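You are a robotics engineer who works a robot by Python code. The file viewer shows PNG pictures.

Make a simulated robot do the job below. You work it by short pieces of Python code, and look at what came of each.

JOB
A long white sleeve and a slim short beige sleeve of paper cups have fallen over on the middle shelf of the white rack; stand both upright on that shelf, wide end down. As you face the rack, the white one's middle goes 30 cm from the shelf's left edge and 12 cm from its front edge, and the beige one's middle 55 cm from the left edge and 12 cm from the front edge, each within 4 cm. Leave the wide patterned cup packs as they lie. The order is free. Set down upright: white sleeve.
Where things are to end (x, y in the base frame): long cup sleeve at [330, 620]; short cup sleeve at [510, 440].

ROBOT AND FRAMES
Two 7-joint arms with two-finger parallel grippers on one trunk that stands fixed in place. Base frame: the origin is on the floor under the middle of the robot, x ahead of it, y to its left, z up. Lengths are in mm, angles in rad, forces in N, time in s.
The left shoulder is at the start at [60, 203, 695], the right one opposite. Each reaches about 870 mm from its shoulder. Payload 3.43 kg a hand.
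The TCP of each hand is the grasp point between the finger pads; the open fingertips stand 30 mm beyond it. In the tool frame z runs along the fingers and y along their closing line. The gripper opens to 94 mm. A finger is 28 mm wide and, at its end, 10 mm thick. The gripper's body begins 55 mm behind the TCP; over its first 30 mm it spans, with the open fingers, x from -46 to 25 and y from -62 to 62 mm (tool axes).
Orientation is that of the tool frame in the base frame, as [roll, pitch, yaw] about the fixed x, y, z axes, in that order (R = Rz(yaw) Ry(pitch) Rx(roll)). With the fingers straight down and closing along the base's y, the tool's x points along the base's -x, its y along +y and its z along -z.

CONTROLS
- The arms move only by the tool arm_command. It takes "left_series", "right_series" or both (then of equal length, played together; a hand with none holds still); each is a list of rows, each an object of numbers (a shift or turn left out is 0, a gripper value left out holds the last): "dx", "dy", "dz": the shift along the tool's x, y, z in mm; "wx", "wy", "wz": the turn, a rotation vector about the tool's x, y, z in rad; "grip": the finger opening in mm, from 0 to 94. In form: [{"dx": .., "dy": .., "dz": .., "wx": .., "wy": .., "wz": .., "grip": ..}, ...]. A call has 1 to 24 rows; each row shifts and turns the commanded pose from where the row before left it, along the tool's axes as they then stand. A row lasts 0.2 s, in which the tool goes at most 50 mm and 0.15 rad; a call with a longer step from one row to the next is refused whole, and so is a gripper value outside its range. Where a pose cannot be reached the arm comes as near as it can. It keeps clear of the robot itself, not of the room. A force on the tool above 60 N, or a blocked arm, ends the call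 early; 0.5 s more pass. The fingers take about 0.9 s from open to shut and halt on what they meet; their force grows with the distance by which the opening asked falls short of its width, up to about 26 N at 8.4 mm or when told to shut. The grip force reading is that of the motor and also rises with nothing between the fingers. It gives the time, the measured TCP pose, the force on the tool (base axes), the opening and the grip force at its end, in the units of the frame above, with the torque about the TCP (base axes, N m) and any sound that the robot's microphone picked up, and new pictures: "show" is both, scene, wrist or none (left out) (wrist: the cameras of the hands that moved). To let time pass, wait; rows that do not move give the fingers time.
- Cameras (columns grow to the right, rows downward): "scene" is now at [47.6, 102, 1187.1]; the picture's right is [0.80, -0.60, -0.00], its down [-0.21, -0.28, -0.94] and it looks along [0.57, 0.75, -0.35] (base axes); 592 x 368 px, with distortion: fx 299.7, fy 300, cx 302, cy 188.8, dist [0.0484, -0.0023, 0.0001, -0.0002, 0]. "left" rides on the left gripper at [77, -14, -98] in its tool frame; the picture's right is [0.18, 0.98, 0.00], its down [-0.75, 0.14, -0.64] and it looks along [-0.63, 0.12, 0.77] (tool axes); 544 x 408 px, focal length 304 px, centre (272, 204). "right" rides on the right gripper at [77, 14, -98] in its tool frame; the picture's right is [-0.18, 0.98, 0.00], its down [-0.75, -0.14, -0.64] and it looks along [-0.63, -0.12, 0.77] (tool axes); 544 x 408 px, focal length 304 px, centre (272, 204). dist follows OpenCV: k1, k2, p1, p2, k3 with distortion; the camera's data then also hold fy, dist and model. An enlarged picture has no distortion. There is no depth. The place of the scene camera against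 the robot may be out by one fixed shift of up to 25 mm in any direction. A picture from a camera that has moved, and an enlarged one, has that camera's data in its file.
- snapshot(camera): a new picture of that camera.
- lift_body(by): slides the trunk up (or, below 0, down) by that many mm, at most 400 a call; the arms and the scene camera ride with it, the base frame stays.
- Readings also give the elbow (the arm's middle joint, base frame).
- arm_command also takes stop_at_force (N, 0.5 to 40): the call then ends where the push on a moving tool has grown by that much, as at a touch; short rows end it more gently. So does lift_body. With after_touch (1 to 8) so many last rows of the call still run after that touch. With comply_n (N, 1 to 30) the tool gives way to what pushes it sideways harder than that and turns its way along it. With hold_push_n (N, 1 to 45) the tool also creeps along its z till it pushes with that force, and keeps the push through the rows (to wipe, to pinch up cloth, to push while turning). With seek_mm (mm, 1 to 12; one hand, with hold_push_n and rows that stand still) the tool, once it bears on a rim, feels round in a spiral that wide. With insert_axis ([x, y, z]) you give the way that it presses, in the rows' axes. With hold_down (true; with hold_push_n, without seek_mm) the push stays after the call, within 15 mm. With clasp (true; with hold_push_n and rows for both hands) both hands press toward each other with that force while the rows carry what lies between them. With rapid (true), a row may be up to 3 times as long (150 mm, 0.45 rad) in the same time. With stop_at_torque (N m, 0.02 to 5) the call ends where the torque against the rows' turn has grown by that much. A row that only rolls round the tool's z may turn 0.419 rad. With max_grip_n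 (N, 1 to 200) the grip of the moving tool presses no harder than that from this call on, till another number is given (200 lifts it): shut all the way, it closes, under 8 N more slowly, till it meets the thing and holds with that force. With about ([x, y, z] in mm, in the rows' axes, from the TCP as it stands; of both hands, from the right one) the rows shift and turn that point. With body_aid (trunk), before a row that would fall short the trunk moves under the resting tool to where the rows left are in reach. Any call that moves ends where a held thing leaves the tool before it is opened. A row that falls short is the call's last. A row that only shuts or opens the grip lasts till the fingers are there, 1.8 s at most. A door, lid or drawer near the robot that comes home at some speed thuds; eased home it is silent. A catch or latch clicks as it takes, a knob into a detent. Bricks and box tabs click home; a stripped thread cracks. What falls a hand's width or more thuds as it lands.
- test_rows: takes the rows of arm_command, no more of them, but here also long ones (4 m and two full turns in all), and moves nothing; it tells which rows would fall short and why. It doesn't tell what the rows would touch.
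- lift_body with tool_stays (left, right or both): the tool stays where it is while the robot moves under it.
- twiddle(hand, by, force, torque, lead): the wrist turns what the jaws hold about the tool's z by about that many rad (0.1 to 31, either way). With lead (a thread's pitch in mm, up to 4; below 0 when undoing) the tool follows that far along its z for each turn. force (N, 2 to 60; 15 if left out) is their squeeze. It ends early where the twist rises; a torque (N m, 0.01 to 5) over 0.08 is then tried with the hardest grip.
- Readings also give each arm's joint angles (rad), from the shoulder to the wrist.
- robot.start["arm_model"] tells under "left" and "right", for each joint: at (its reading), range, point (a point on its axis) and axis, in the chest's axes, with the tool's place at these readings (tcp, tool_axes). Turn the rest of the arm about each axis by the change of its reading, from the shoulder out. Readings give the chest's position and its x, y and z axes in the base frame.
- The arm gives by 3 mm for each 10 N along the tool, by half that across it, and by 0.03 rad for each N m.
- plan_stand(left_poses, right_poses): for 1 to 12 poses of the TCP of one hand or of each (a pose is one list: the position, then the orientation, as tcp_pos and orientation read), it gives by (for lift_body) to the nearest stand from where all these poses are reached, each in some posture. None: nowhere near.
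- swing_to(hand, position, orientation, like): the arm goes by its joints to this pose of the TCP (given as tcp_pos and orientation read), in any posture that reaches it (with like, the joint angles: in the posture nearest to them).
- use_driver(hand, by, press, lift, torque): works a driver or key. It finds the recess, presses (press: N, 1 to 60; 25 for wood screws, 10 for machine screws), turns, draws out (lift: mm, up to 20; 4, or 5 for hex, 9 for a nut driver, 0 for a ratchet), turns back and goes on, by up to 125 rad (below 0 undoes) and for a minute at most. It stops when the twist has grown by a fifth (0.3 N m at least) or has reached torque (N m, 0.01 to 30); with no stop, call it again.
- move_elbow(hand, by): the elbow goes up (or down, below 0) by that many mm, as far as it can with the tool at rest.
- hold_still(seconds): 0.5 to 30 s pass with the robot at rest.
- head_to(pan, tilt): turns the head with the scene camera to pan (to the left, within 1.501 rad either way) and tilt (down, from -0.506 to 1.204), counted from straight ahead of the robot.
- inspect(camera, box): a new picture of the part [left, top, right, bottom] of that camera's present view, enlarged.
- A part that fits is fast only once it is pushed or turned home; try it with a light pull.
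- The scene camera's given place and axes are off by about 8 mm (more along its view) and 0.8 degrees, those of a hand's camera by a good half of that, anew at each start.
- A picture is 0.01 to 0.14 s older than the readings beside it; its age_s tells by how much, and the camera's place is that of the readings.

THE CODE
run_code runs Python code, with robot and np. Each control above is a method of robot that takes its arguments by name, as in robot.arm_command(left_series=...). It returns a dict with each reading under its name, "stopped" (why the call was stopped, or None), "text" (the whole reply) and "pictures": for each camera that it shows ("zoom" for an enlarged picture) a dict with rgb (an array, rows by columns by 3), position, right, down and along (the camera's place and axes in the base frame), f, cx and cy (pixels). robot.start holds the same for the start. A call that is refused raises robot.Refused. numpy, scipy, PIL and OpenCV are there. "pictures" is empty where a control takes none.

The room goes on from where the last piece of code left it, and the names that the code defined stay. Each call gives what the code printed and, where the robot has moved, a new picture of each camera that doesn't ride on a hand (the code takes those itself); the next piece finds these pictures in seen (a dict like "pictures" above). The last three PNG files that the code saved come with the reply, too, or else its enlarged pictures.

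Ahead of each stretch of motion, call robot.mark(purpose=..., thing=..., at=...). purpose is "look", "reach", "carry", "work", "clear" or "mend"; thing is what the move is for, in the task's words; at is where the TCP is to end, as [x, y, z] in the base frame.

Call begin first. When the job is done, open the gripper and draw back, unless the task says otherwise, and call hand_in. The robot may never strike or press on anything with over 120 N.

Request:
begin()

```text
The code runs in /workdir/runs/start0.
clock: 0.0
left_tcp_pos: [151.1, 475.1, 990.8]
left_orientation: [-3.139, 0.0, -3.141]
left_force: [-0.8, -0.2, -0.7]
left_torque: [0.0, 0.01, -0.01]
left_grip_width: 93.9
left_finger_force: 0.1
left_joint angles: [1.534, -0.429, 0.271, 1.248, 0.01, 1.974, -1.262]
left_elbow: [64.9, 209.2, 1044.0]
right_tcp_pos: [311.9, 29.1, 994.5]
right_orientation: [3.141, 0.001, -3.141]
right_force: [0.9, 0.1, 0.6]
right_torque: [-0.01, -0.04, 0.02]
right_grip_width: 94.1
right_finger_force: 0.1
right_joint angles: [-1.21, 0.379, -0.337, 1.04, -0.108, 2.011, 0.846]
right_elbow: [127.1, -173.5, 1032.1]
trunk travel left (down, up): [-250.0, 0.0]
chest position: [2.6, 0.7, 693.9]
chest axes: [[1.0, 0.0, -0.0011], [0.0, 1.0, -0.001], [0.0011, 0.001, 1.0]]
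head pan, tilt: [0.923, 0.351]
at 0 s; pictures: scene
```

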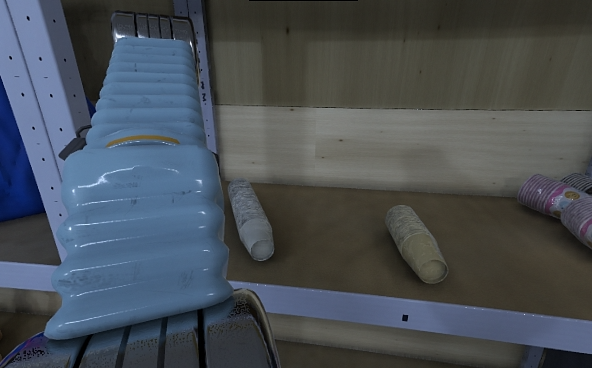

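```python
import json
from PIL import Image
s=robot.start
print({k:v for k,v in s.items() if k not in('pictures','text')})
def show(p,name):
    Image.fromarray(p['rgb'].astype(np.uint8)).save(name)
P={}
for c in ['scene','left','right']:
    r=robot.snapshot(camera=c)
    p=r['pictures'][c];P[c]=p
    print(c,{k:v for k,v in p.items() if k!='rgb'})
    im=Image.fromarray(p['rgb'].astype(np.uint8)); im=im.resize((im.width*2,im.height*2),Image.LANCZOS); im.save(c+'0.png')
```

```text
{'stopped': None, 'clock': 0.0, 'left_tcp_pos': [151.1, 475.1, 990.8], 'left_orientation': [-3.139, 0.0, -3.141], 'left_force': [-0.8, -0.2, -0.7], 'left_torque': [0.0, 0.01, -0.01], 'left_grip_width': 93.9, 'left_finger_force': 0.1, 'left_joint angles': [1.534, -0.429, 0.271, 1.248, 0.01, 1.974, -1.262], 'left_elbow': [64.9, 209.2, 1044.0], 'right_tcp_pos': [311.9, 29.1, 994.5], 'right_orientation': [3.141, 0.001, -3.141], 'right_force': [0.9, 0.1, 0.6], 'right_torque': [-0.01, -0.04, 0.02], 'right_grip_width': 94.1, 'right_finger_force': 0.1, 'right_joint angles': [-1.21, 0.379, -0.337, 1.04, -0.108, 2.011, 0.846], 'right_elbow': [127.1, -173.5, 1032.1], 'trunk travel left (down, up)': [-250.0, 0.0], 'chest position': [2.6, 0.7, 693.9], 'chest axes': [[1.0, 0.0, -0.0011], [0.0, 1.0, -0.001], [0.0011, 0.001, 1.0]], 'head pan, tilt': [0.923, 0.351], 'arm_model': {'left': {'at': [1.53397, -0.42987, 0.27088, 1.24739, 0.01012, 1.97467, -1.2624], 'range': [[-2.25147, 2.25147], [-1.46608, 2.05949], [-2.56563, 2.56563], [0.03491, 2.56563], [-2.86234, 2.86234], [-2.00713, 2.00713], [-3.00197, 3.00197]], 'point': [[59.4, 146.7, -150.8], [59.2, 202.1, 1.3], [57.6, 193.8, 103.9], [64.6, 209.2, 346.4], [88.8, 284.1, 419.9], [148.8, 472.8, 504.8], [148.9, 472.9, 434.8]], 'axis': [[-0.001, 0.3419, 0.9397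], [-0.9993, 0.0345, -0.0136], [0.0164, 0.0805, -0.9966], [-0.954, 0.2998, 0.0085], [-0.2787, -0.8757, -0.3943], [-0.9528, 0.3035, -0.0007], [-0.0011, -0.0011, 1.0]], 'slides': [False, False, False, False, False, False, False], 'tcp': [149.0, 473.0, 299.8], 'tool_axes': [[-1.0, 0.0001, -0.0011], [0.0001, 1.0, 0.0011], [0.0011, 0.0011, -1.0]]}, 'right': {'at': [-1.21021, 0.37804, -0.33702, 1.04057, -0.10856, 2.00992, 0.84579], 'range': [[-2.25147, 2.25147], [-1.46608, 2.05949], [-2.56563, 2.56563], [0.03491, 2.56563], [-2.86234, 2.86234], [-2.00713, 2.00713], [-3.00197, 3.00197]], 'point': [[59.4, -147.9, -151.1], [59.2, -203.5, 0.9], [72.5, -203.0, 103.0], [126.2, -173.4, 338.2], [179.6, -119.1, 414.4], [308.7, 26.5, 506.7], [308.9, 26.7, 436.7]], 'axis': [[0.001, 0.3439, -0.939], [-0.9358, 0.3314, 0.1203], [0.1292, 0.0048, 0.9916], [-0.7747, 0.6247, 0.0979], [0.5993, 0.6761, 0.4286], [-0.7483, 0.6633, 0.0001], [0.0025, 0.0029, -1.0]], 'slides': [False, False, False, False, False, False, False], 'tcp': [309.2, 27.1, 301.7], 'tool_axes': [[-1.0, 0.0003, -0.0025], [0.0002, 1.0, 0.0029], [0.0025, 0.0029, -1.0]]}}}
scene {'position': array([  47.6,  102. , 1187.1]), 'right': array([ 7.973e-01, -6.036e-01, -2.000e-04]), 'down': array([-0.2089, -0.2756, -0.9383]), 'along': array([ 0.5663,  0.7481, -0.3458]), 'f': 299.7, 'cx': 302.0, 'cy': 188.8, 'fy': 300.0, 'dist': array([ 0.0484, -0.0023,  0.0001, -0.0002,  0.    ]), 'model': 'radial', 'age_s': 0.106}
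left {'position': array([  74.9,  461.5, 1089.1]), 'right': array([-1.837e-01,  9.830e-01,  5.000e-04]), 'down': array([0.7538, 0.1405, 0.6419]), 'along': array([ 0.6309,  0.1183, -0.7668]), 'f': 304.4, 'cx': 272.0, 'cy': 204.0, 'age_s': 0.087}
right {'position': array([ 234.3,   44.1, 1090.8]), 'right': array([ 1.843e-01,  9.829e-01, -2.000e-04]), 'down': array([ 0.7539, -0.1412,  0.6417]), 'along': array([ 0.6306, -0.1184, -0.767 ]), 'f': 304.4, 'cx': 272.0, 'cy': 204.0, 'age_s': 0.093}
at 0 s; pictures: scene0.png, left0.png, right0.png
```

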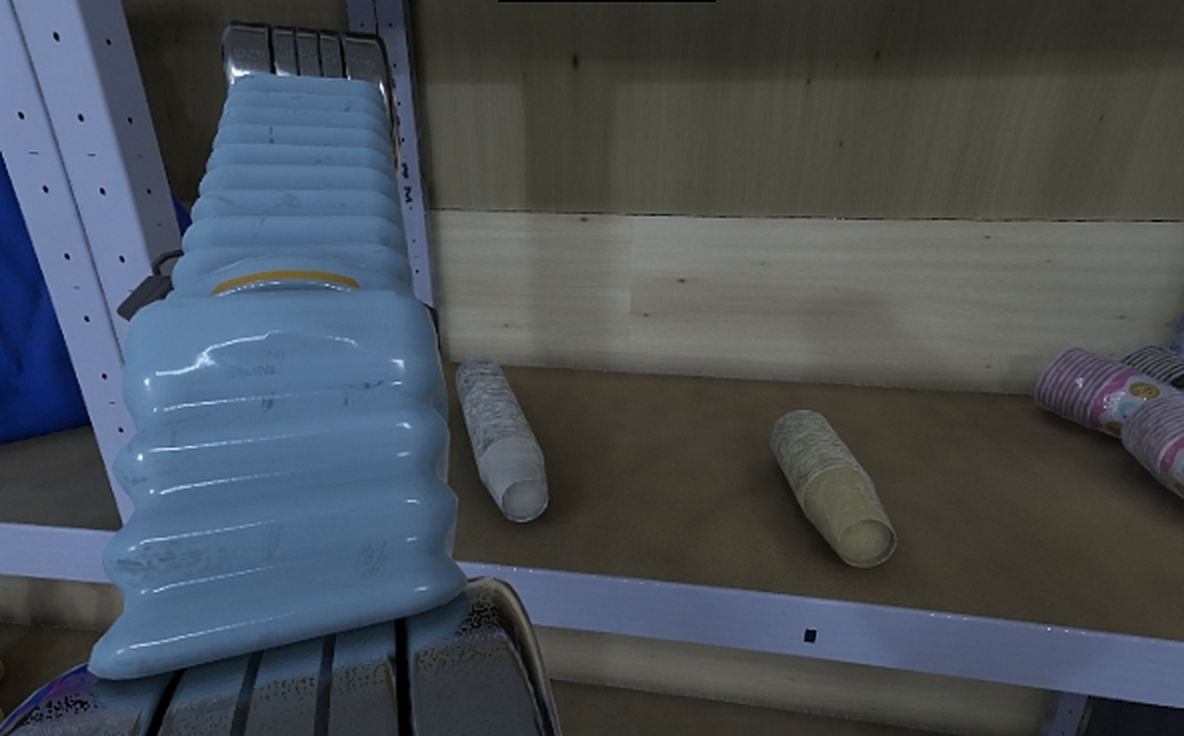

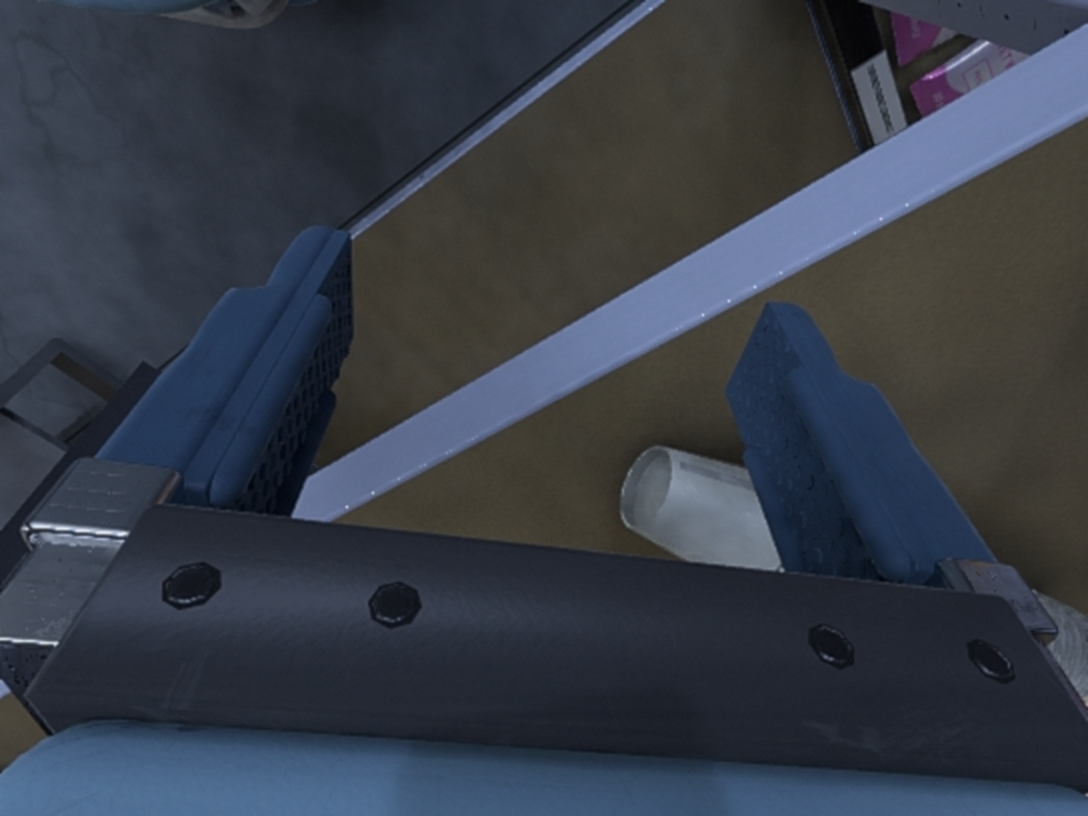

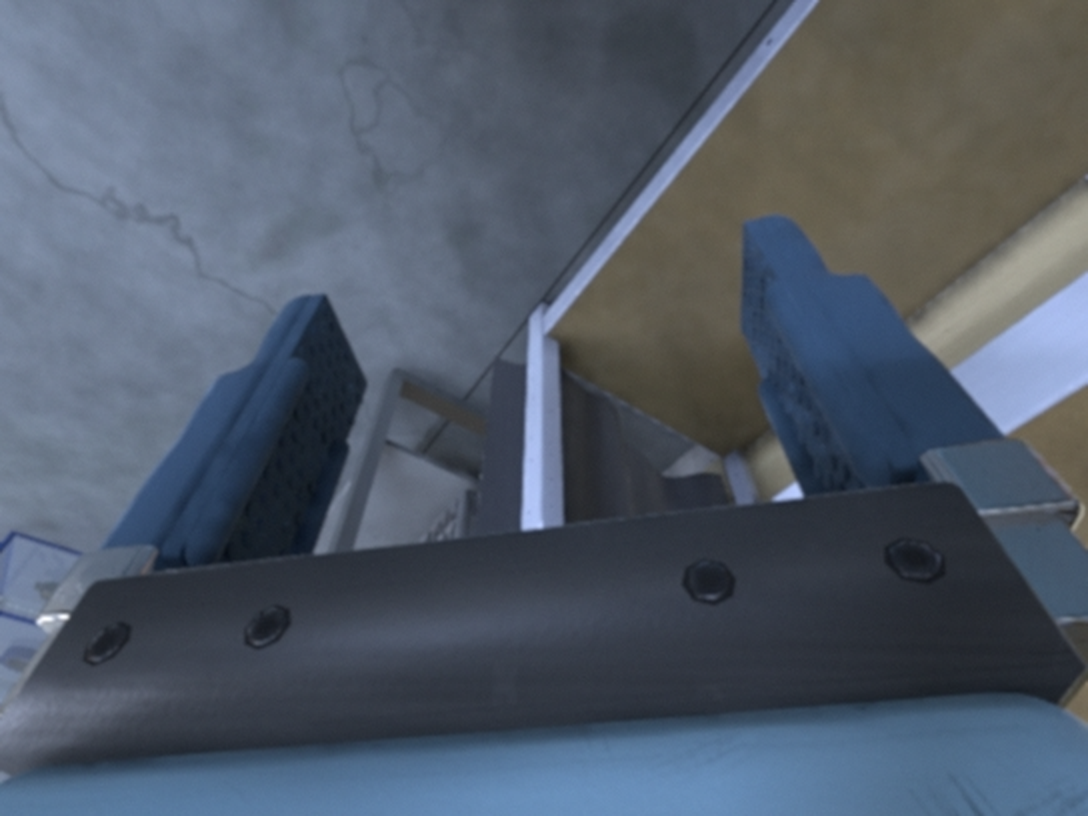

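```python
Z={}
for n,c,b in [('w','scene',[205,165,305,275]),('b','scene',[365,190,465,300]),('wl','left',[290,200,410,300])]:
    r=robot.inspect(camera=c,box=b)
    p=r['pictures']['zoom'];Z[n]=p
    print(n,p['rgb'].shape,{k:v for k,v in p.items() if k!='rgb'})
    show(p,n+'_z.png')
```

```text
w (373, 592, 3) {'position': array([  47.6,  102. , 1187.1]), 'right': array([ 7.973e-01, -6.036e-01, -2.000e-04]), 'down': array([-0.2089, -0.2756, -0.9383]), 'along': array([ 0.5663,  0.7481, -0.3458]), 'f': 1021.6, 'cx': 455.2, 'cy': 80.9, 'age_s': 0.106}
b (373, 592, 3) {'position': array([  47.6,  102. , 1187.1]), 'right': array([ 7.973e-01, -6.036e-01, -2.000e-04]), 'down': array([-0.2089, -0.2756, -0.9383]), 'along': array([ 0.5663,  0.7481, -0.3458]), 'f': 1026.9, 'cx': -86.6, 'cy': -4.2, 'age_s': 0.106}
wl (408, 544, 3) {'position': array([  74.9,  461.5, 1089.1]), 'right': array([-1.837e-01,  9.830e-01,  5.000e-04]), 'down': array([0.7538, 0.1405, 0.6419]), 'along': array([ 0.6309,  0.1183, -0.7668]), 'f': 1241.8, 'cx': -46.2, 'cy': 16.3, 'age_s': 0.087}
at 0 s; pictures: w_z.png, b_z.png, wl_z.png
```

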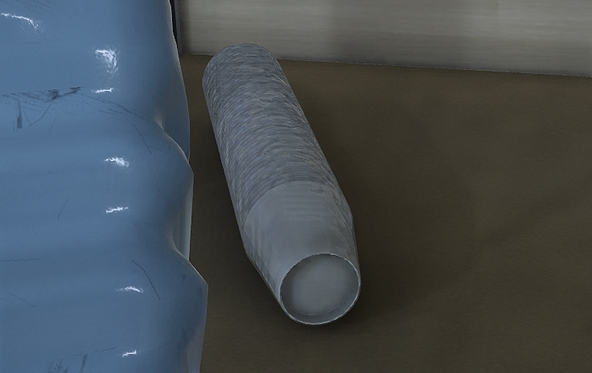

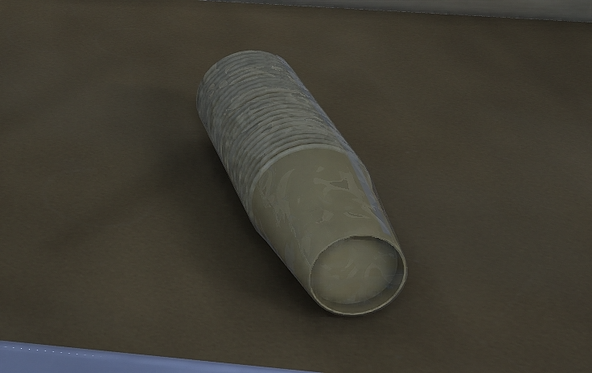

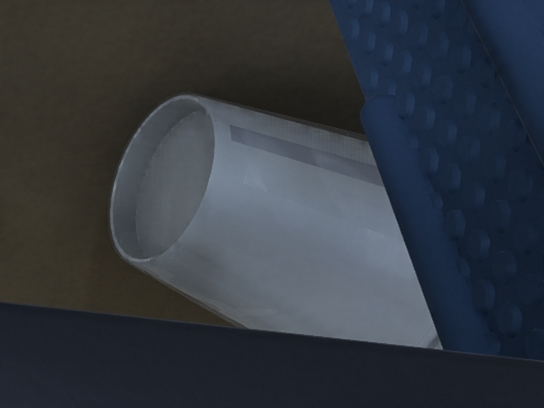

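```python
import cv2
np.set_printoptions(precision=3,suppress=True)
def ray(p,u,v):
    if 'dist' in p and p.get('dist') is not None:
        K=np.array([[p['f'],0,p['cx']],[0,p.get('fy',p['f']),p['cy']],[0,0,1]])
        x,y=cv2.undistortPoints(np.array([[[u,v]]],float),K,np.array(p['dist'],float))[0,0]
    else:
        x=(u-p['cx'])/p['f'];y=(v-p['cy'])/p['f']
    d=np.array(p['along'])+x*np.array(p['right'])+y*np.array(p['down'])
    return np.array(p['position'],float),d/np.linalg.norm(d)
def proj(p,X):
    X=np.atleast_2d(np.array(X,float))-p['position']
    c=np.stack([X@p['right'],X@p['down'],X@p['along']],1)
    x=c[:,0]/c[:,2];y=c[:,1]/c[:,2]
    if 'dist' in p and p.get('dist') is not None:
        k1,k2,p1,p2,k3=p['dist'];r2=x*x+y*y;f=1+k1*r2+k2*r2*r2
        x,y=x*f+2*p1*x*y+p2*(r2+2*x*x),y*f+p1*(r2+2*y*y)+2*p2*x*y
    return np.stack([p['cx']+p['f']*x,p['cy']+p.get('fy',p['f'])*y],1)
def tri(*rs):
    A=np.zeros((3,3));b=np.zeros(3)
    for o,d in rs:
        M=np.eye(3)-np.outer(d,d);A+=M;b+=M@o
    X=np.linalg.solve(A,b)
    return X,[np.linalg.norm(np.cross(X-o,d)) for o,d in rs]
def onz(p,u,v,z):
    o,d=ray(p,u,v);return o+d*(z-o[2])/d[2]
X,e=tri(ray(Z['w'],320.5,288.5),ray(Z['wl'],163,178));print(X,e)
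print('diam',81/1021.6*((X-Z['w']['position'])@Z['w']['along']), np.hypot(55,165)/1241.8*((X-Z['wl']['position'])@Z['wl']['along']))
# shelf edge (top inner edge of beam)
def plane(p,a,b):
    o,d1=ray(p,*a);_,d2=ray(p,*b);n=np.cross(d1,d2);n/=np.linalg.norm(n);return n,n@o
n1,c1=plane(P['scene'],(470/2,562/2),(1180/2,641/2))
n2,c2=plane(P['left'],(335/2,521/2),(1086/2,119/2))
d=np.cross(n1,n2);d/=np.linalg.norm(d);print(d)
for x in [100,200,300,400,500]:
    print(np.linalg.solve(np.array([n1,n2,[1,0,0]]),[c1,c2,x]))
for z in [780,800,820,840]:
    print(z,[onz(P['scene'],u,v,z) for u,v in [(0,261),(235,281),(590,320.5),(230,181),(510,196)]])
    print('   ',[onz(P['left'],u,v,z) for u,v in [(335/2,521/2),(1086/2,119/2)]])
```

```text
[295.196 557.015 871.834] [np.float64(1.2296781339870062), np.float64(1.229678133987075)]
diam 46.75015372801726 44.38241890336768
[ 0.733 -0.678 -0.043]
[100.    685.581 831.529]
[200.    593.081 825.651]
[300.    500.582 819.774]
[400.    408.083 813.897]
[500.    315.584 808.02 ]
780 [array([-133.602, 1020.1  ,  780.   ]), array([257.275, 615.923, 780.   ]), array([714.247, 145.071, 780.   ]), array([ 529.825, 1241.691,  780.   ]), array([1268.134,  468.819,  780.   ])]
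    [array([472.77 , 369.373, 780.   ]), array([106.508, 728.95 , 780.   ])]
800 [array([-124.7  ,  974.996,  800.   ]), array([246.975, 590.675, 800.   ]), array([681.496, 142.955, 800.   ]), array([ 506.134, 1185.7  ,  800.   ]), array([1208.172,  450.798,  800.   ])]
    [array([447.027, 375.334, 800.   ]), array([104.463, 711.645, 800.   ])]
820 [array([-115.798,  929.892,  820.   ]), array([236.674, 565.427, 820.   ]), array([648.745, 140.839, 820.   ]), array([ 482.443, 1129.71 ,  820.   ]), array([1148.209,  432.777,  820.   ])]
    [array([421.283, 381.295, 820.   ]), array([102.417, 694.34 , 820.   ])]
840 [array([-106.896,  884.787,  840.   ]), array([226.373, 540.179, 840.   ]), array([615.994, 138.723, 840.   ]), array([ 458.753, 1073.719,  840.   ]), array([1088.247,  414.756,  840.   ])]
    [array([395.539, 387.256, 840.   ]), array([100.372, 677.035, 840.   ])]
at 0 s; pictures: none, as the robot has not moved
```

```python
U=np.array([1,-1,0])/2**.5;V=np.array([1,1,0])/2**.5;W=np.array([0,0,1.])
def uv(X): X=np.array(X);return np.array([X@U,X@V,X[2]])
def xyz(u,v,z): return u*U+v*V+z*W
for z in [866,872,878]:
    a=onz(Z['w'],320.5,288.5,z);b=onz(Z['w'],241,80,z);c=onz(Z['w'],298,231,z)
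    dep=lambda X,p:(X-p['position'])@p['along']
    print('white',a,c,b,np.linalg.norm(b-a),np.linalg.norm(c-a),np.degrees(np.arctan2(*(b-a)[1::-1])),'d',76/1021.6*dep(b,Z['w']),111/1021.6*dep(c,Z['w']),uv(a),uv(b))
    a=onz(Z['b'],358,276,z-3);b=onz(Z['b'],246,95,z-3);c=onz(Z['b'],311,198,z-3)
    print('beige',a,c,b,np.linalg.norm(b-a),np.linalg.norm(c-a),np.degrees(np.arctan2(*(b-a)[1::-1])),'d',92/1026.9*dep(a,Z['b']),94/1026.9*dep(b,Z['b']),112/1026.9*dep(c,Z['b']),uv(a),uv(b))
# what height do top rays have at the front edge?
for u_,v_ in [(300,0),(590,0),(210,0)]:
    o,d=ray(P['scene'],u_,v_);t=(552-o@V)/(d@V);print(uv(o+t*d)); t=(1080-o@V)/(d@V);print(uv(o+t*d))
for u_,v_ in [(60,0),(88,118),(0,80),(60,260),(0,0),(30,55)]:
    o,d=ray(P['scene'],u_,v_);t=(552-o@V)/(d@V);print('post',uv(o+t*d))
print(uv(s['left_tcp_pos']),uv(s['right_tcp_pos']),uv([60,203,695]),uv([60,-203,695]))
for u_,v_ in [(520,195),(563,215)]:
    print('pack',uv(onz(P['scene'],u_,v_,878)))
r=robot.inspect(camera='scene',box=[200,0,592,200]);show(r['pictures']['zoom'],'top.png')
r=robot.inspect(camera='scene',box=[0,0,300,200]);show(r['pictures']['zoom'],'topl.png')
```

```text
white [298.235 563.904 866.   ] [321.754 633.473 866.   ] [419.325 916.453 866.   ] 372.7644717300908 73.43648057728188 71.04399500772122 d 69.24780866815884 72.13310355737207 [-187.857  609.624  866.   ] [-351.523  944.537  866.   ]
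beige [507.703 323.61  863.   ] [556.912 383.038 863.   ] [644.824 492.532 863.   ] 217.56982872515246 77.1568264753373 50.93249340564571 d 48.2367652089927 67.96106428706555 66.61121880029785 [130.174 587.827 863.   ] [107.686 804.232 863.   ]
white [293.552 555.273 872.   ] [316.631 623.542 872.   ] [412.379 901.234 872.   ] 365.79908141436204 72.06426356244631 71.04399500772122 d 67.9538602034782 70.78524114272169 [-185.065  600.21   872.   ] [-345.673  928.865  872.   ]
beige [499.185 319.507 869.   ] [547.483 377.835 869.   ] [633.767 485.302 869.   ] 213.54200097954637 75.72843721630603 50.932493405645744 d 47.34376739580554 66.70291437740065 65.37805831649104 [127.052 578.903 869.   ] [104.981 791.302 869.   ]
white [288.868 546.642 878.   ] [311.508 613.611 878.   ] [405.433 886.016 878.   ] 358.8336910986331 70.69204654761086 71.04399500772122 d 66.65991173879756 69.43737872807134 [-182.274  590.795  878.   ] [-339.824  913.192  878.   ]
beige [490.668 315.405 875.   ] [538.054 372.632 875.   ] [622.711 478.072 875.   ] 209.5141732339404 74.30004795727478 50.93249340564574 d 46.45076958261839 65.44476446773577 64.14489783268422 [123.93  569.979 875.   ] [102.275 778.371 875.   ]
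[-102.691  552.    1278.773]
[-178.686 1080.    1387.247]
[ 226.223  552.    1263.117]
[ 539.425 1080.    1353.066]
[-223.158  552.    1281.269]
[-441.699 1080.    1392.697]
post [-438.13   552.    1282.303]
post [-443.653  552.    1123.707]
post [-572.587  552.    1176.92 ]
post [-574.453  552.     850.1  ]
post [-527.979  552.    1281.792]
post [-509.484  552.    1212.952]
[-229.103  442.79   990.8  ] [199.97  241.123 994.5  ] [-101.116  185.969  695.   ] [ 185.969 -101.116  695.   ]
pack [449.896 969.834 878.   ]
pack [478.012 844.308 878.   ]
at 0 s; pictures: top.png, topl.png
```

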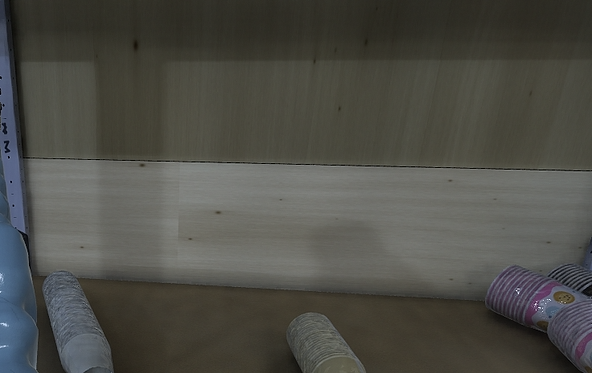

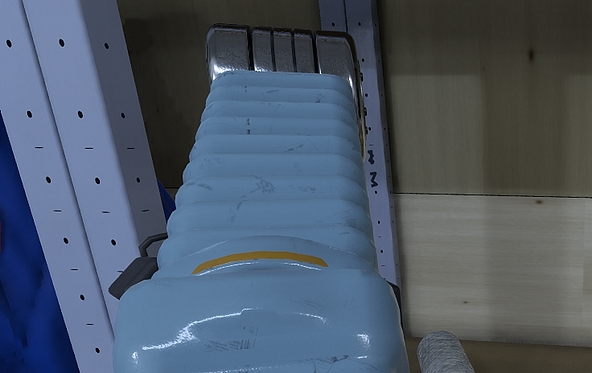

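```python
from scipy.spatial.transform import Rotation as Rot, Slerp
def Rof(o): return Rot.from_euler('xyz',o).as_matrix()
def pose(r): return np.array(r['left_tcp_pos'],float),Rof(r['left_orientation'])
def az(d): return np.array([np.cos(np.radians(d)),np.sin(np.radians(d)),0.])
def Rgrasp(a,beta):
    b=np.radians(beta);A=az(a);z=-W*np.cos(b)+A*np.sin(b);x=-A*np.cos(b)-W*np.sin(b)
    return np.stack([x,np.cross(z,x),z],1)
def Rplace(phi,beta):
    b=np.radians(beta);A=az(phi);z=A*np.cos(b)-W*np.sin(b);x=W*np.cos(b)+A*np.sin(b)
    return np.stack([x,np.cross(z,x),z],1)
def rows_of(poses,grips=None):
    out=[]
    for i in range(1,len(poses)):
        (p0,R0),(p1,R1)=poses[i-1],poses[i]
        d=R0.T@(p1-p0);w=Rot.from_matrix(R0.T@R1).as_rotvec()
        row=dict(zip(['dx','dy','dz','wx','wy','wz'],[float(x) for x in [*d,*w]]))
        if grips is not None and grips[i-1] is not None: row['grip']=float(grips[i-1])
        out.append(row)
    return out
def slerp(R0,R1,t): return R0@Rot.from_rotvec(t*Rot.from_matrix(R0.T@R1).as_rotvec()).as_matrix()
AM=s['arm_model']['left'];CH=np.array(s['chest position']);CA=np.array(s['chest axes']).T
def fk(q):
    R=np.eye(3);t=np.zeros(3);pts=[];axs=[]
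    for i in range(7):
        p=np.array(AM['point'][i]);a=np.array(AM['axis'][i]);a=a/np.linalg.norm(a)
        pts.append(CH+CA@(R@p+t));axs.append(CA@R@a)
        Ri=Rot.from_rotvec(a*(q[i]-AM['at'][i])).as_matrix()
        t=R@(p-Ri@p)+t;R=R@Ri
    return CH+CA@(R@np.array(AM['tcp'])+t),CA@R@np.array(AM['tool_axes']).T,np.array(pts),np.array(axs)
RG=np.array(AM['range'])
def ik(q,p,R):
    q=np.array(q,float)
    for it in range(60):
        pp,RR,pts,axs=fk(q)
        e=np.r_[(p-pp)/1000,0.3*Rot.from_matrix(R@RR.T).as_rotvec()]
        if np.linalg.norm(e)<1e-5:break
        J=np.r_[np.cross(axs,(pp-pts)/1000).T,0.3*axs.T]
        dq=J.T@np.linalg.solve(J@J.T+1e-4*np.eye(6),e)
        q=np.clip(q+dq*min(1,0.1/np.abs(dq).max()),RG[:,0],RG[:,1])
    return q,np.linalg.norm(e)
ZS=837
wn=np.array([295,557,872.]);wa=71
gw=wn+188*az(wa)+8*W;Rw=Rgrasp(wa,10)
bn=np.array([499,320,870.]);ba=51
gb=bn+110*az(ba)+8*W;Rb=Rgrasp(ba,15)
for phw,phb in [(25,0),(15,-10),(35,10)]:
    Rpw=Rplace(phw,10);pw=np.array([330,620,ZS+178.])-8*az(phw)
    Rpb=Rplace(phb,15);pb=np.array([510,440,ZS+103.])-8*az(phb)
    way=[pose(s),(gw-90*Rw[:,2],Rw),(gw,Rw),(gw+50*W,Rw),(pw+25*W,Rpw),(pw,Rpw),(pw-90*az(phw),Rpw),(xyz(-230,520,1010),Rpw),(gb-90*Rb[:,2],Rb),(gb,Rb),(gb-40*Rb[:,2],Rb),(pb+25*W,Rpb),(pb,Rpb),(pb-120*Rpb[:,2],Rpb)]
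    print(phw,phb,robot.test_rows(left_series=rows_of(way))['text'])
    q=np.array(s['left_joint angles'])
    for i in range(1,len(way)):
        em=0
        for t in np.linspace(0,1,15)[1:]:
            q,e=ik(q,way[i-1][0]*(1-t)+way[i][0]*t,slerp(way[i-1][1],way[i][1],t));em=max(em,e)
        pts=fk(q)[2]
        print(i,q.round(2),round(em,4),'elbow',uv(pts[3]).round(),'wrist',uv(pts[5]).round(),'turn',round(np.linalg.norm(Rot.from_matrix(way[i-1][1].T@way[i][1]).as_rotvec()),2))
```

```text
25 0 left hand would fall short: row 1, 2, 3, 4, 8, 9, 10, 11 (row 1: joint 6 at its end (1 is at the shoulder); short by 149.0 mm and 0.593 rad; another posture of the arm reaches the last pose; with body_aid the robot looks for a place from which the rows are in reach)
1 [ 0.96  0.48  0.9   0.27 -1.06  1.98  0.32] 0.0608 elbow [-168.  435.  926.] wrist [-220.  671. 1133.] turn 1.25
2 [ 1.07  0.66  1.47  0.27 -1.56  1.98  0.32] 0.0577 elbow [-182.  460.  890.] wrist [-244.  715. 1070.] turn 0.0
3 [ 1.05  0.6   1.52  0.27 -1.61  2.01  0.32] 0.0489 elbow [-178.  447.  908.] wrist [-237.  691. 1105.] turn 0.0
4 [-2.25  2.06  1.36  0.03 -1.45  2.01 -3.  ] 1.463 elbow [ -72. -146.  609.] wrist [   7. -450.  554.] turn 2.58
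5 [-2.25  2.06  1.27  0.03 -1.59  1.99 -3.  ] 1.4113 elbow [ -71. -145.  606.] wrist [   8. -450.  553.] turn 0.0
6 [-2.25  2.06  1.3   0.03 -1.6   1.98 -3.  ] 1.3815 elbow [ -71. -146.  607.] wrist [   8. -450.  554.] turn 0.0
7 [-2.25  2.06  1.33  0.03 -1.61  1.96 -3.  ] 1.3304 elbow [ -72. -146.  608.] wrist [   7. -450.  554.] turn 0.0
8 [-2.25  2.06  1.42  0.03 -1.56  2.01 -3.  ] 1.2622 elbow [ -73. -147.  611.] wrist [   7. -450.  555.] turn 2.84
9 [-2.25  2.06  1.54  0.03 -1.48  2.01 -3.  ] 1.1475 elbow [ -74. -148.  615.] wrist [   7. -451.  556.] turn 0.0
10 [-2.25  2.06  1.53  0.03 -1.52  2.01 -3.  ] 1.1412 elbow [ -74. -148.  615.] wrist [   7. -451.  556.] turn 0.0
11 [-2.25  2.06  1.52  0.03 -1.57  1.98 -3.  ] 1.34 elbow [ -74. -148.  615.] wrist [   7. -451.  556.] turn 2.52
12 [-2.25  2.    1.53  0.03 -1.58  1.93 -3.  ] 1.3391 elbow [ -78. -152.  634.] wrist [  -0. -459.  592.] turn 0.0
13 [-2.25  1.82  1.52  0.03 -1.61  1.76 -3.  ] 1.3341 elbow [ -90. -158.  693.] wrist [ -24. -470.  707.] turn 0.0
15 -10 left hand would fall short: row 1, 2, 3, 4, 5, 8, 9, 10, 11 (row 1: joint 6 at its end (1 is at the shoulder); short by 149.0 mm and 0.593 rad; another posture of the arm reaches the last pose; with body_aid the robot looks for a place from which the rows are in reach)
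1 [ 0.96  0.48  0.9   0.27 -1.06  1.98  0.32] 0.0608 elbow [-168.  435.  926.] wrist [-220.  671. 1133.] turn 1.25
2 [ 1.07  0.66  1.47  0.27 -1.56  1.98  0.32] 0.0577 elbow [-182.  460.  890.] wrist [-244.  715. 1070.] turn 0.0
3 [ 1.05  0.6   1.52  0.27 -1.61  2.01  0.32] 0.0489 elbow [-178.  447.  908.] wrist [-237.  691. 1105.] turn 0.0
4 [-2.25  2.06  1.03  0.03 -1.66  1.94 -3.  ] 1.4328 elbow [ -66. -143.  600.] wrist [   9. -449.  551.] turn 2.46
5 [-2.25  2.06  1.12  0.03 -1.64  1.99 -3.  ] 1.3833 elbow [ -68. -144.  602.] wrist [   9. -449.  552.] turn 0.0
6 [-2.25  2.06  1.2   0.03 -1.62  2.01 -3.  ] 1.368 elbow [ -70. -145.  604.] wrist [   8. -450.  553.] turn 0.0
7 [-2.25  2.06  1.27  0.03 -1.61  2.01 -3.  ] 1.3236 elbow [ -71. -145.  606.] wrist [   8. -450.  553.] turn 0.0
8 [-2.25  2.06  1.37  0.03 -1.57  2.01 -3.  ] 1.2462 elbow [ -72. -146.  609.] wrist [   7. -450.  554.] turn 2.72
9 [-2.25  2.06  1.5   0.03 -1.48  2.01 -3.  ] 1.146 elbow [ -74. -148.  614.] wrist [   7. -451.  556.] turn 0.0
10 [-2.25  2.06  1.53  0.03 -1.48  2.01 -3.  ] 1.1423 elbow [ -74. -148.  616.] wrist [   6. -451.  558.] turn 0.0
11 [-2.25  2.06  1.49  0.03 -1.57  1.99 -3.  ] 1.3244 elbow [ -74. -147.  614.] wrist [   7. -450.  556.] turn 2.41
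12 [-2.25  2.05  1.54  0.03 -1.56  1.98 -3.  ] 1.3269 elbow [ -75. -149.  618.] wrist [   6. -452.  562.] turn 0.0
13 [-2.25  1.84  1.53  0.03 -1.59  1.79 -3.  ] 1.3181 elbow [ -89. -158.  688.] wrist [ -22. -470.  696.] turn 0.0
35 10 left hand would fall short: row 1, 2, 3, 4, 8 (row 1: joint 6 at its end (1 is at the shoulder); short by 149.0 mm and 0.593 rad; another posture of the arm reaches the last pose; with body_aid the robot looks for a place from which the rows are in reach)
1 [ 0.96  0.48  0.9   0.27 -1.06  1.98  0.32] 0.0608 elbow [-168.  435.  926.] wrist [-220.  671. 1133.] turn 1.25
2 [ 1.07  0.66  1.47  0.27 -1.56  1.98  0.32] 0.0577 elbow [-182.  460.  890.] wrist [-244.  715. 1070.] turn 0.0
3 [ 1.05  0.6   1.52  0.27 -1.61  2.01  0.32] 0.0489 elbow [-178.  447.  908.] wrist [-237.  691. 1105.] turn 0.0
4 [ 2.25  0.87  2.57  1.69 -1.59  1.01  3.  ] 0.2047 elbow [-389.  283.  857.] wrist [-249.  488. 1057.] turn 2.7
5 [ 1.53  1.27  2.57  1.83 -2.12  1.74  3.  ] 0.2748 elbow [-320.  452.  710.] wrist [-173.  542.  979.] turn 0.0
6 [ 2.25  1.11  2.57  2.01 -1.53  1.09  3.  ] 0.2867 elbow [-423.  271.  781.] wrist [-250.  460.  970.] turn 0.0
7 [ 2.25  1.21  2.57  2.21 -1.4   1.02  3.  ] 0.3173 elbow [-432.  265.  748.] wrist [-230.  433.  928.] turn 0.0
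8 [ 0.09  0.65  0.83  0.29 -1.3   2.01  0.65] 0.2519 elbow [  4. 408. 940.] wrist [ 121.  607. 1160.] turn 2.95
9 [ 0.36  0.47  0.61  0.88 -0.85  1.71  0.85] 0.0232 elbow [-74. 414. 953.] wrist [ 121.  636. 1076.] turn 0.0
10 [ 0.26  0.51  0.6   0.69 -0.9   1.84  0.8 ] 0.0 elbow [-51. 413. 952.] wrist [ 122.  625. 1115.] turn 0.0
11 [ 0.95 -0.33  0.45  1.86  1.08  0.32  1.83] 0.0 elbow [-155.  197. 1035.] wrist [ -69.  503. 1018.] turn 2.64
12 [ 0.83 -0.3   0.36  1.93  1.23  0.26  1.63] 0.0 elbow [-168.  203. 1033.] wrist [-69. 503. 993.] turn 0.0
13 [ 0.9  -0.64  0.2   2.08  1.11  0.56  1.79] 0.0 elbow [-150.   89. 1022.] wrist [-135.  408. 1024.] turn 0.0
at 0 s; pictures: scene
```

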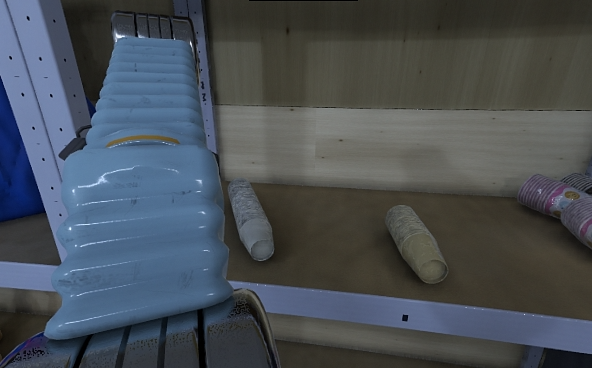

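```python
def ik(q,p,R):
    q=np.array(q,float)
    for it in range(80):
        pp,RR,pts,axs=fk(q)
        e=np.r_[(p-pp)/1000,0.3*Rot.from_matrix(R@RR.T).as_rotvec()]
        if np.linalg.norm(e)<1e-4:break
        J=np.r_[np.cross(axs,(pp-pts)/1000).T,0.3*axs.T]
        dq=J.T@np.linalg.solve(J@J.T+1e-3*np.eye(6),e)
        q=np.clip(q+dq*min(1,0.05/np.abs(dq).max()),RG[:,0],RG[:,1])
    return q,np.linalg.norm(e)
q0=np.array(s['left_joint angles']);SH=fk(q0)[2][1]
print([(q4,round(np.linalg.norm(fk(np.r_[q0[:3],q4,q0[4:]])[2][5]-SH))) for q4 in [0.1,0.27,0.4,0.5,0.6,0.7,0.8]])
for bw,sw,phw,phb in [(20,178,25,0),(22,180,25,0)]:
    gw=wn+sw*az(wa)+8*W;Rw=Rgrasp(wa,bw)
    gb=bn+110*az(ba)+8*W;Rb=Rgrasp(ba,18)
    Rpw=Rplace(phw,bw);pw=np.array([330,620,ZS+366.-sw])-8*az(phw)
    Rpb=Rplace(phb,18);pb=np.array([510,440,ZS+103.])-8*az(phb)
    way=[pose(s),(gw-90*az(wa)+85*W,Rw),(gw,Rw),(gw-70*az(wa)+60*W,Rw),(pw+25*W,Rpw),(pw,Rpw),(pw-90*az(phw),Rpw),(xyz(-230,520,1010),Rpw),(gb-70*az(ba)+85*W,Rb),(gb,Rb),(gb-40*Rb[:,2],Rb),(pb+25*W,Rpb),(pb,Rpb),(pb-120*Rpb[:,2],Rpb)]
    print(bw,sw,phw,phb,robot.test_rows(left_series=rows_of(way))['text'])
    q=q0.copy()
    for i in range(1,len(way)):
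        em=0
        for t in np.linspace(0,1,20)[1:]:
            q,e=ik(q,way[i-1][0]*(1-t)+way[i][0]*t,slerp(way[i-1][1],way[i][1],t));em=max(em,e)
        pts=fk(q)[2]
        print(i,q.round(2),round(em,4),'elbow',uv(pts[3]).round(),'wrist',uv(pts[5]).round(),'reach',round(np.linalg.norm(pts[5]-SH)),'turn',round(np.linalg.norm(Rot.from_matrix(way[i-1][1].T@way[i][1]).as_rotvec()),2))
r=robot.inspect(camera='scene',box=[40,110,120,180]);show(r['pictures']['zoom'],'cam.png');pz=r['pictures']['zoom']
print(proj(pz,P['left']['position']),pz['f'],(P['left']['position']-pz['position'])@pz['along'])
```

```text
[(0.1, 663), (0.27, 664), (0.4, 661), (0.5, 658), (0.6, 652), (0.7, 645), (0.8, 636)]
20 178 25 0 every row is in reach
1 [ 1.41  0.21  1.11  0.77 -0.79  1.77  0.5 ] 0.0001 elbow [-202.  354.  979.] wrist [-193.  618. 1158.] reach 639 turn 1.28
2 [ 1.27  0.46  1.03  0.63 -0.97  1.67  0.45] 0.0001 elbow [-216.  418.  924.] wrist [-233.  699. 1073.] reach 650 turn 0.0
3 [ 1.44  0.24  1.11  0.81 -0.79  1.7   0.51] 0.0001 elbow [-210.  361.  972.] wrist [-202.  637. 1133.] reach 636 turn 0.0
4 [ 2.21 -0.46  0.51  1.43  1.4   1.27  1.89] 0.0001 elbow [ -57.  268. 1028.] wrist [-274.  483. 1120.] reach 546 turn 2.58
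5 [ 2.19 -0.48  0.51  1.53  1.43  1.24  1.81] 0.0001 elbow [ -51.  265. 1028.] wrist [-274.  483. 1095.] reach 527 turn 0.0
6 [ 2.13 -0.55  0.22  1.67  1.44  1.47  1.71] 0.0001 elbow [ -34.  242. 1029.] wrist [-304.  399. 1095.] reach 497 turn 0.0
7 [ 2.1  -0.65  0.07  1.84  1.42  1.58  1.63] 0.0001 elbow [  -4.  222. 1025.] wrist [-296.  339. 1080.] reach 458 turn 0.0
8 [ 2.25 -0.63  1.57  0.85  0.29  1.71  0.37] 0.0574 elbow [  33.  275. 1001.] wrist [ 149.  518. 1172.] reach 632 turn 2.82
9 [ 2.25 -0.7   1.57  1.04  0.39  1.46  0.26] 0.1295 elbow [ 55. 270. 992.] wrist [ 173.  543. 1106.] reach 609 turn 0.0
10 [ 2.25 -0.68  1.57  0.92  0.38  1.58  0.28] 0.1328 elbow [ 48. 272. 995.] wrist [ 171.  525. 1145.] reach 624 turn 0.0
11 [ 1.69 -0.46  0.81  1.76  1.39  0.88  1.64] 0.1473 elbow [ -64.  211. 1037.] wrist [ -94.  528. 1028.] reach 477 turn 2.52
12 [ 1.68 -0.45  0.82  1.83  1.44  0.85  1.55] 0.0001 elbow [ -68.  212. 1038.] wrist [ -94.  528. 1003.] reach 460 turn 0.0
13 [ 1.57 -0.62  0.39  1.92  1.37  1.2   1.59] 0.0 elbow [ -47.  155. 1035.] wrist [-175.  447. 1040.] reach 439 turn 0.0
22 180 25 0 every row is in reach
1 [ 1.49  0.18  1.14  0.82 -0.76  1.71  0.5 ] 0.0001 elbow [-202.  345.  984.] wrist [-191.  614. 1155.] reach 634 turn 1.29
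2 [ 1.32  0.44  1.06  0.7  -0.96  1.61  0.47] 0.0001 elbow [-222.  409.  929.] wrist [-231.  695. 1070.] reach 645 turn 0.0
3 [ 1.5   0.22  1.14  0.86 -0.78  1.65  0.51] 0.0001 elbow [-210.  353.  977.] wrist [-200.  632. 1130.] reach 631 turn 0.0
4 [ 2.2  -0.45  0.52  1.41  1.35  1.27  1.92] 0.0001 elbow [ -60.  269. 1028.] wrist [-273.  486. 1125.] reach 551 turn 2.58
5 [ 2.19 -0.47  0.52  1.51  1.38  1.24  1.84] 0.0001 elbow [ -53.  266. 1028.] wrist [-273.  486. 1100.] reach 532 turn 0.0
6 [ 2.12 -0.54  0.22  1.65  1.4   1.46  1.73] 0.0001 elbow [ -36.  242. 1030.] wrist [-303.  401. 1100.] reach 501 turn 0.0
7 [ 2.09 -0.65  0.07  1.82  1.38  1.58  1.65] 0.0001 elbow [  -6.  222. 1025.] wrist [-295.  341. 1087.] reach 464 turn 0.0
8 [ 2.25 -0.63  1.57  0.85  0.28  1.71  0.37] 0.0574 elbow [  33.  275. 1001.] wrist [ 149.  518. 1172.] reach 632 turn 2.81
9 [ 2.25 -0.7   1.57  1.04  0.39  1.46  0.26] 0.1295 elbow [ 55. 270. 992.] wrist [ 173.  543. 1106.] reach 609 turn 0.0
10 [ 2.25 -0.68  1.57  0.92  0.38  1.58  0.28] 0.1328 elbow [ 48. 272. 995.] wrist [ 171.  525. 1145.] reach 624 turn 0.0
11 [ 1.69 -0.46  0.81  1.76  1.39  0.88  1.64] 0.1473 elbow [ -64.  211. 1037.] wrist [ -94.  528. 1028.] reach 477 turn 2.52
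12 [ 1.68 -0.45  0.82  1.83  1.44  0.85  1.55] 0.0001 elbow [ -68.  212. 1038.] wrist [ -94.  528. 1003.] reach 460 turn 0.0
13 [ 1.57 -0.62  0.39  1.92  1.37  1.2   1.59] 0.0 elbow [ -47.  155. 1035.] wrist [-175.  447. 1040.] reach 439 turn 0.0
[[470.107 353.84 ]] 1629.2 318.29034
at 0 s; pictures: scene, cam.png
```

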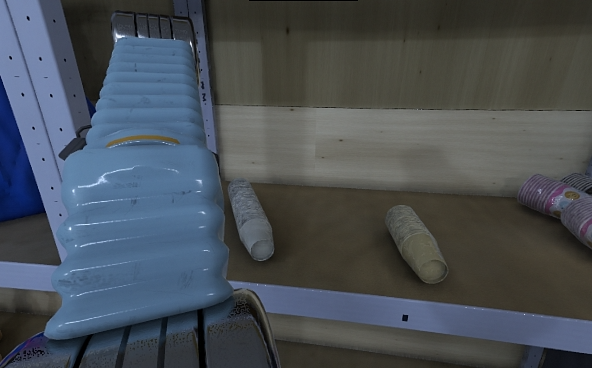

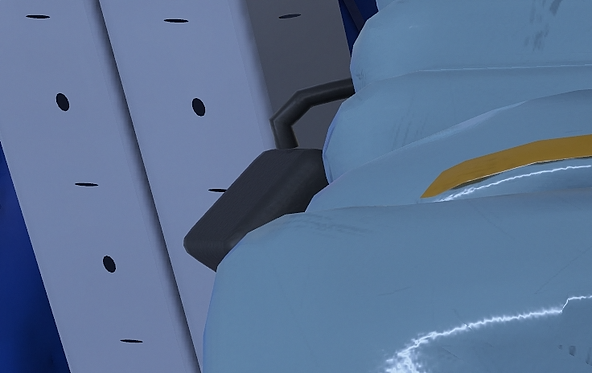

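```python
def sample(f,vmax=35,wmax=0.135,ramp=0.18,nmin=2):
    # f(t)->(p,R): rows of even pace with eased ends
    ts=np.linspace(0,1,401);ps=[f(t) for t in ts]
    c=[0]
    for a,b in zip(ps[:-1],ps[1:]):
        c.append(c[-1]+max(np.linalg.norm(b[0]-a[0])/vmax,np.linalg.norm(Rot.from_matrix(a[1].T@b[1]).as_rotvec())/wmax,1e-9))
    c=np.array(c)
    n=max(nmin,int(np.ceil(c[-1]+1.0)))
    w=np.ones(n);w[0]=w[-1]=0.5
    cc=np.r_[0,np.cumsum(w)]/w.sum()*c[-1]
    return [f(t) for t in np.interp(cc,c,ts)]
def bez(pts,t):
    pts=[np.array(p,float) for p in pts]
    while len(pts)>1: pts=[a*(1-t)+b*t for a,b in zip(pts[:-1],pts[1:])]
    return pts[0]
def rep(r):
    print('stopped',r['stopped']);print({k:v for k,v in r.items() if k.startswith('left') or k in('clock','chest position') or 'sound' in k})
def big(p,name,k=2):
    im=Image.fromarray(p['rgb'].astype(np.uint8)); im.resize((im.width*k,im.height*k),Image.LANCZOS).save(name)
gw=wn+178*az(wa)+8*W;Rw=Rgrasp(wa,20)
p0,R0=pose(s);p1=gw-90*az(wa)+85*W
tr=sample(lambda t:(bez([p0,p1-60*az(wa)+25*W,p1],t),slerp(R0,Rw,t)))
rows=rows_of(tr);print(len(rows),robot.test_rows(left_series=rows)['text'])
robot.mark(purpose='reach',thing='long white sleeve',at=[float(x) for x in gw])
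r=robot.arm_command(left_series=rows,show='both');rep(r);cur=r
A1=r['pictures'];big(A1['left'],'l1.png')
```

```text
11 every row is in reach
stopped None
{'clock': 3.4, 'left_tcp_pos': [322.5, 638.4, 968.2], 'left_orientation': [-3.141, 0.351, -1.902], 'left_force': [-0.5, -0.5, 0.3], 'left_torque': [0.01, 0.01, 0.0], 'left_grip_width': 93.9, 'left_finger_force': 0.1, 'left_joint angles': [1.379, 0.192, 1.049, 0.759, -0.761, 1.768, 0.489], 'left_elbow': [108.8, 391.0, 983.2], "left joints allow a turn about the tool's z of": [3.491, -2.443], 'chest position': [2.9, 1.1, 693.7]}
at 3 s; pictures: scene, l1.png
```

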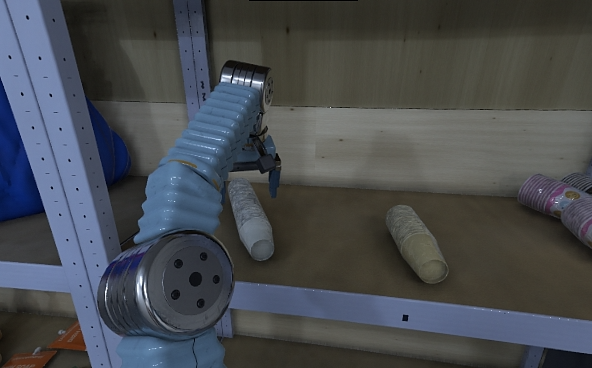

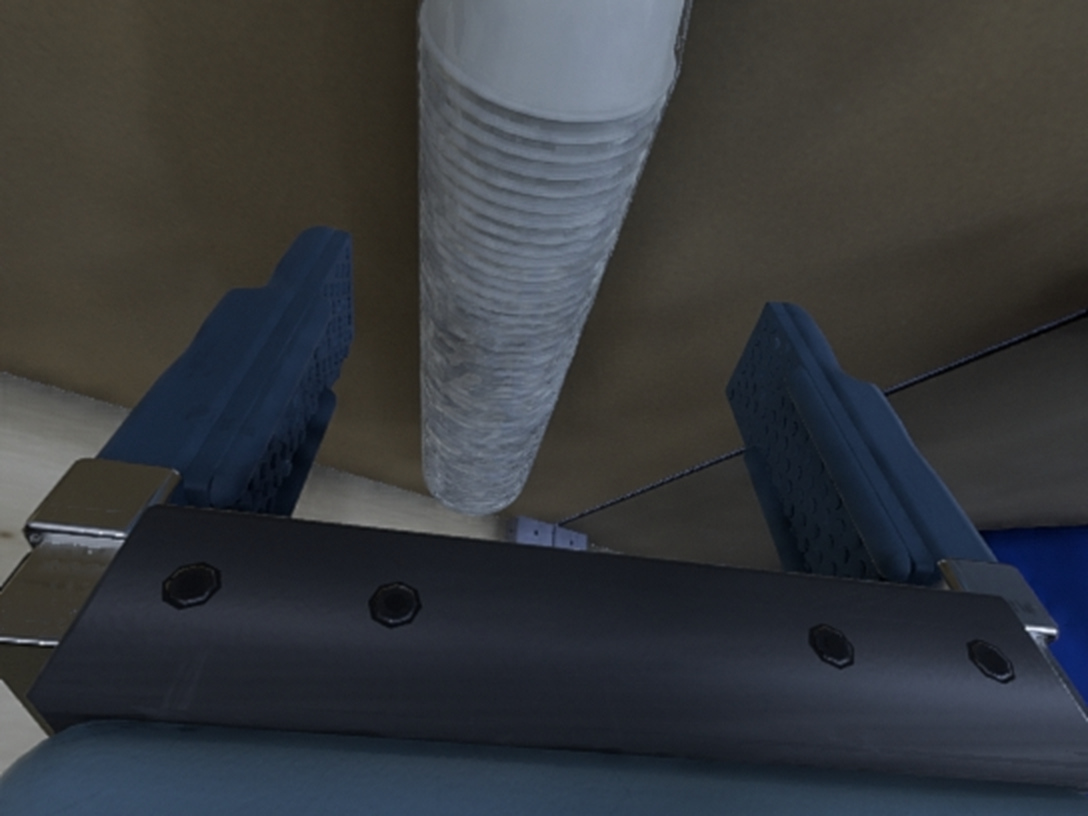

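```python
L1=A1['left']
def px(u,v,k=2): return ((u+0.5)/k-0.5,(v+0.5)/k-0.5)
def cyl(p,e1,e2):
    n1,_=plane(p,*e1);n2,_=plane(p,*e2)
    d=np.cross(n1,n2);d/=np.linalg.norm(d)
    if n1@n2<0:n2=-n2
    half=np.arccos(n1@n2)/2
    nm=(n1+n2);nm/=np.linalg.norm(nm)
    t=np.cross(nm,d)
    if t@ray(p,*e1[0])[1]<0:t=-t
    return d,t,half,nm
d,t,half,nm=cyl(L1,(px(418,60),px(423,480)),(px(678,80),px(524,490)))
print(d,np.degrees(np.arctan2(d[1],d[0])),t,half)
for rr in [32,33,34,35,36]:
    c=L1['position']+t*rr/np.sin(half);print(rr,c,(c-wn)@az(wa+90))
from PIL import ImageDraw
def overlay(p,n,a,L,r,rn,Lc,name,k=2,extra=()):
    im=Image.fromarray(p['rgb'].astype(np.uint8)); im=im.resize((im.width*k,im.height*k),Image.LANCZOS);D=ImageDraw.Draw(im)
    a=a/np.linalg.norm(a);e1=np.cross(a,[0.3,0.1,1] if abs(a[2])<0.8 else [1,0,0]);e1/=np.linalg.norm(e1);e2=np.cross(a,e1)
    for sL,rr in [(0,rn),(Lc,r),(L,r)]:
        th=np.linspace(0,2*np.pi,40);X=n+a*sL+rr*(np.outer(np.cos(th),e1)+np.outer(np.sin(th),e2))
        for u,v in (proj(p,X)+0.5)*k-0.5: D.ellipse([u-1,v-1,u+1,v+1],fill='red')
    for X in extra:
        u,v=((proj(p,X)+0.5)*k-0.5)[0];D.ellipse([u-3,v-3,u+3,v+3],fill='lime')
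    im.save(name)
p,R=pose(cur)
tips=[p+R@np.array([x,y,30]) for x in(-14,14) for y in(-47,47)]+[p]
overlay(L1,wn,az(wa),366,35,22.5,72,'o1.png',extra=tips)
overlay(P['left'],wn,az(wa),366,35,22.5,72,'o2.png')
r=robot.inspect(camera='scene',box=[205,145,305,275]);Zs=r['pictures']['zoom']
overlay(Zs,wn,az(wa),366,35,22.5,72,'o3.png',extra=tips)
```

```text
[ 0.319  0.948 -0.005] 71.40092242888569 [-0.041  0.008 -0.999] 0.21320047141022996
32 [295.435 536.847 882.194] -6.972924855851592
33 [295.243 536.886 877.472] -6.778091848086372
34 [295.05  536.925 872.75 ] -6.583258840321151
35 [294.857 536.964 868.028] -6.388425832555931
36 [294.665 537.003 863.306] -6.1935928247907475
at 3 s; pictures: o1.png, o2.png, o3.png
```

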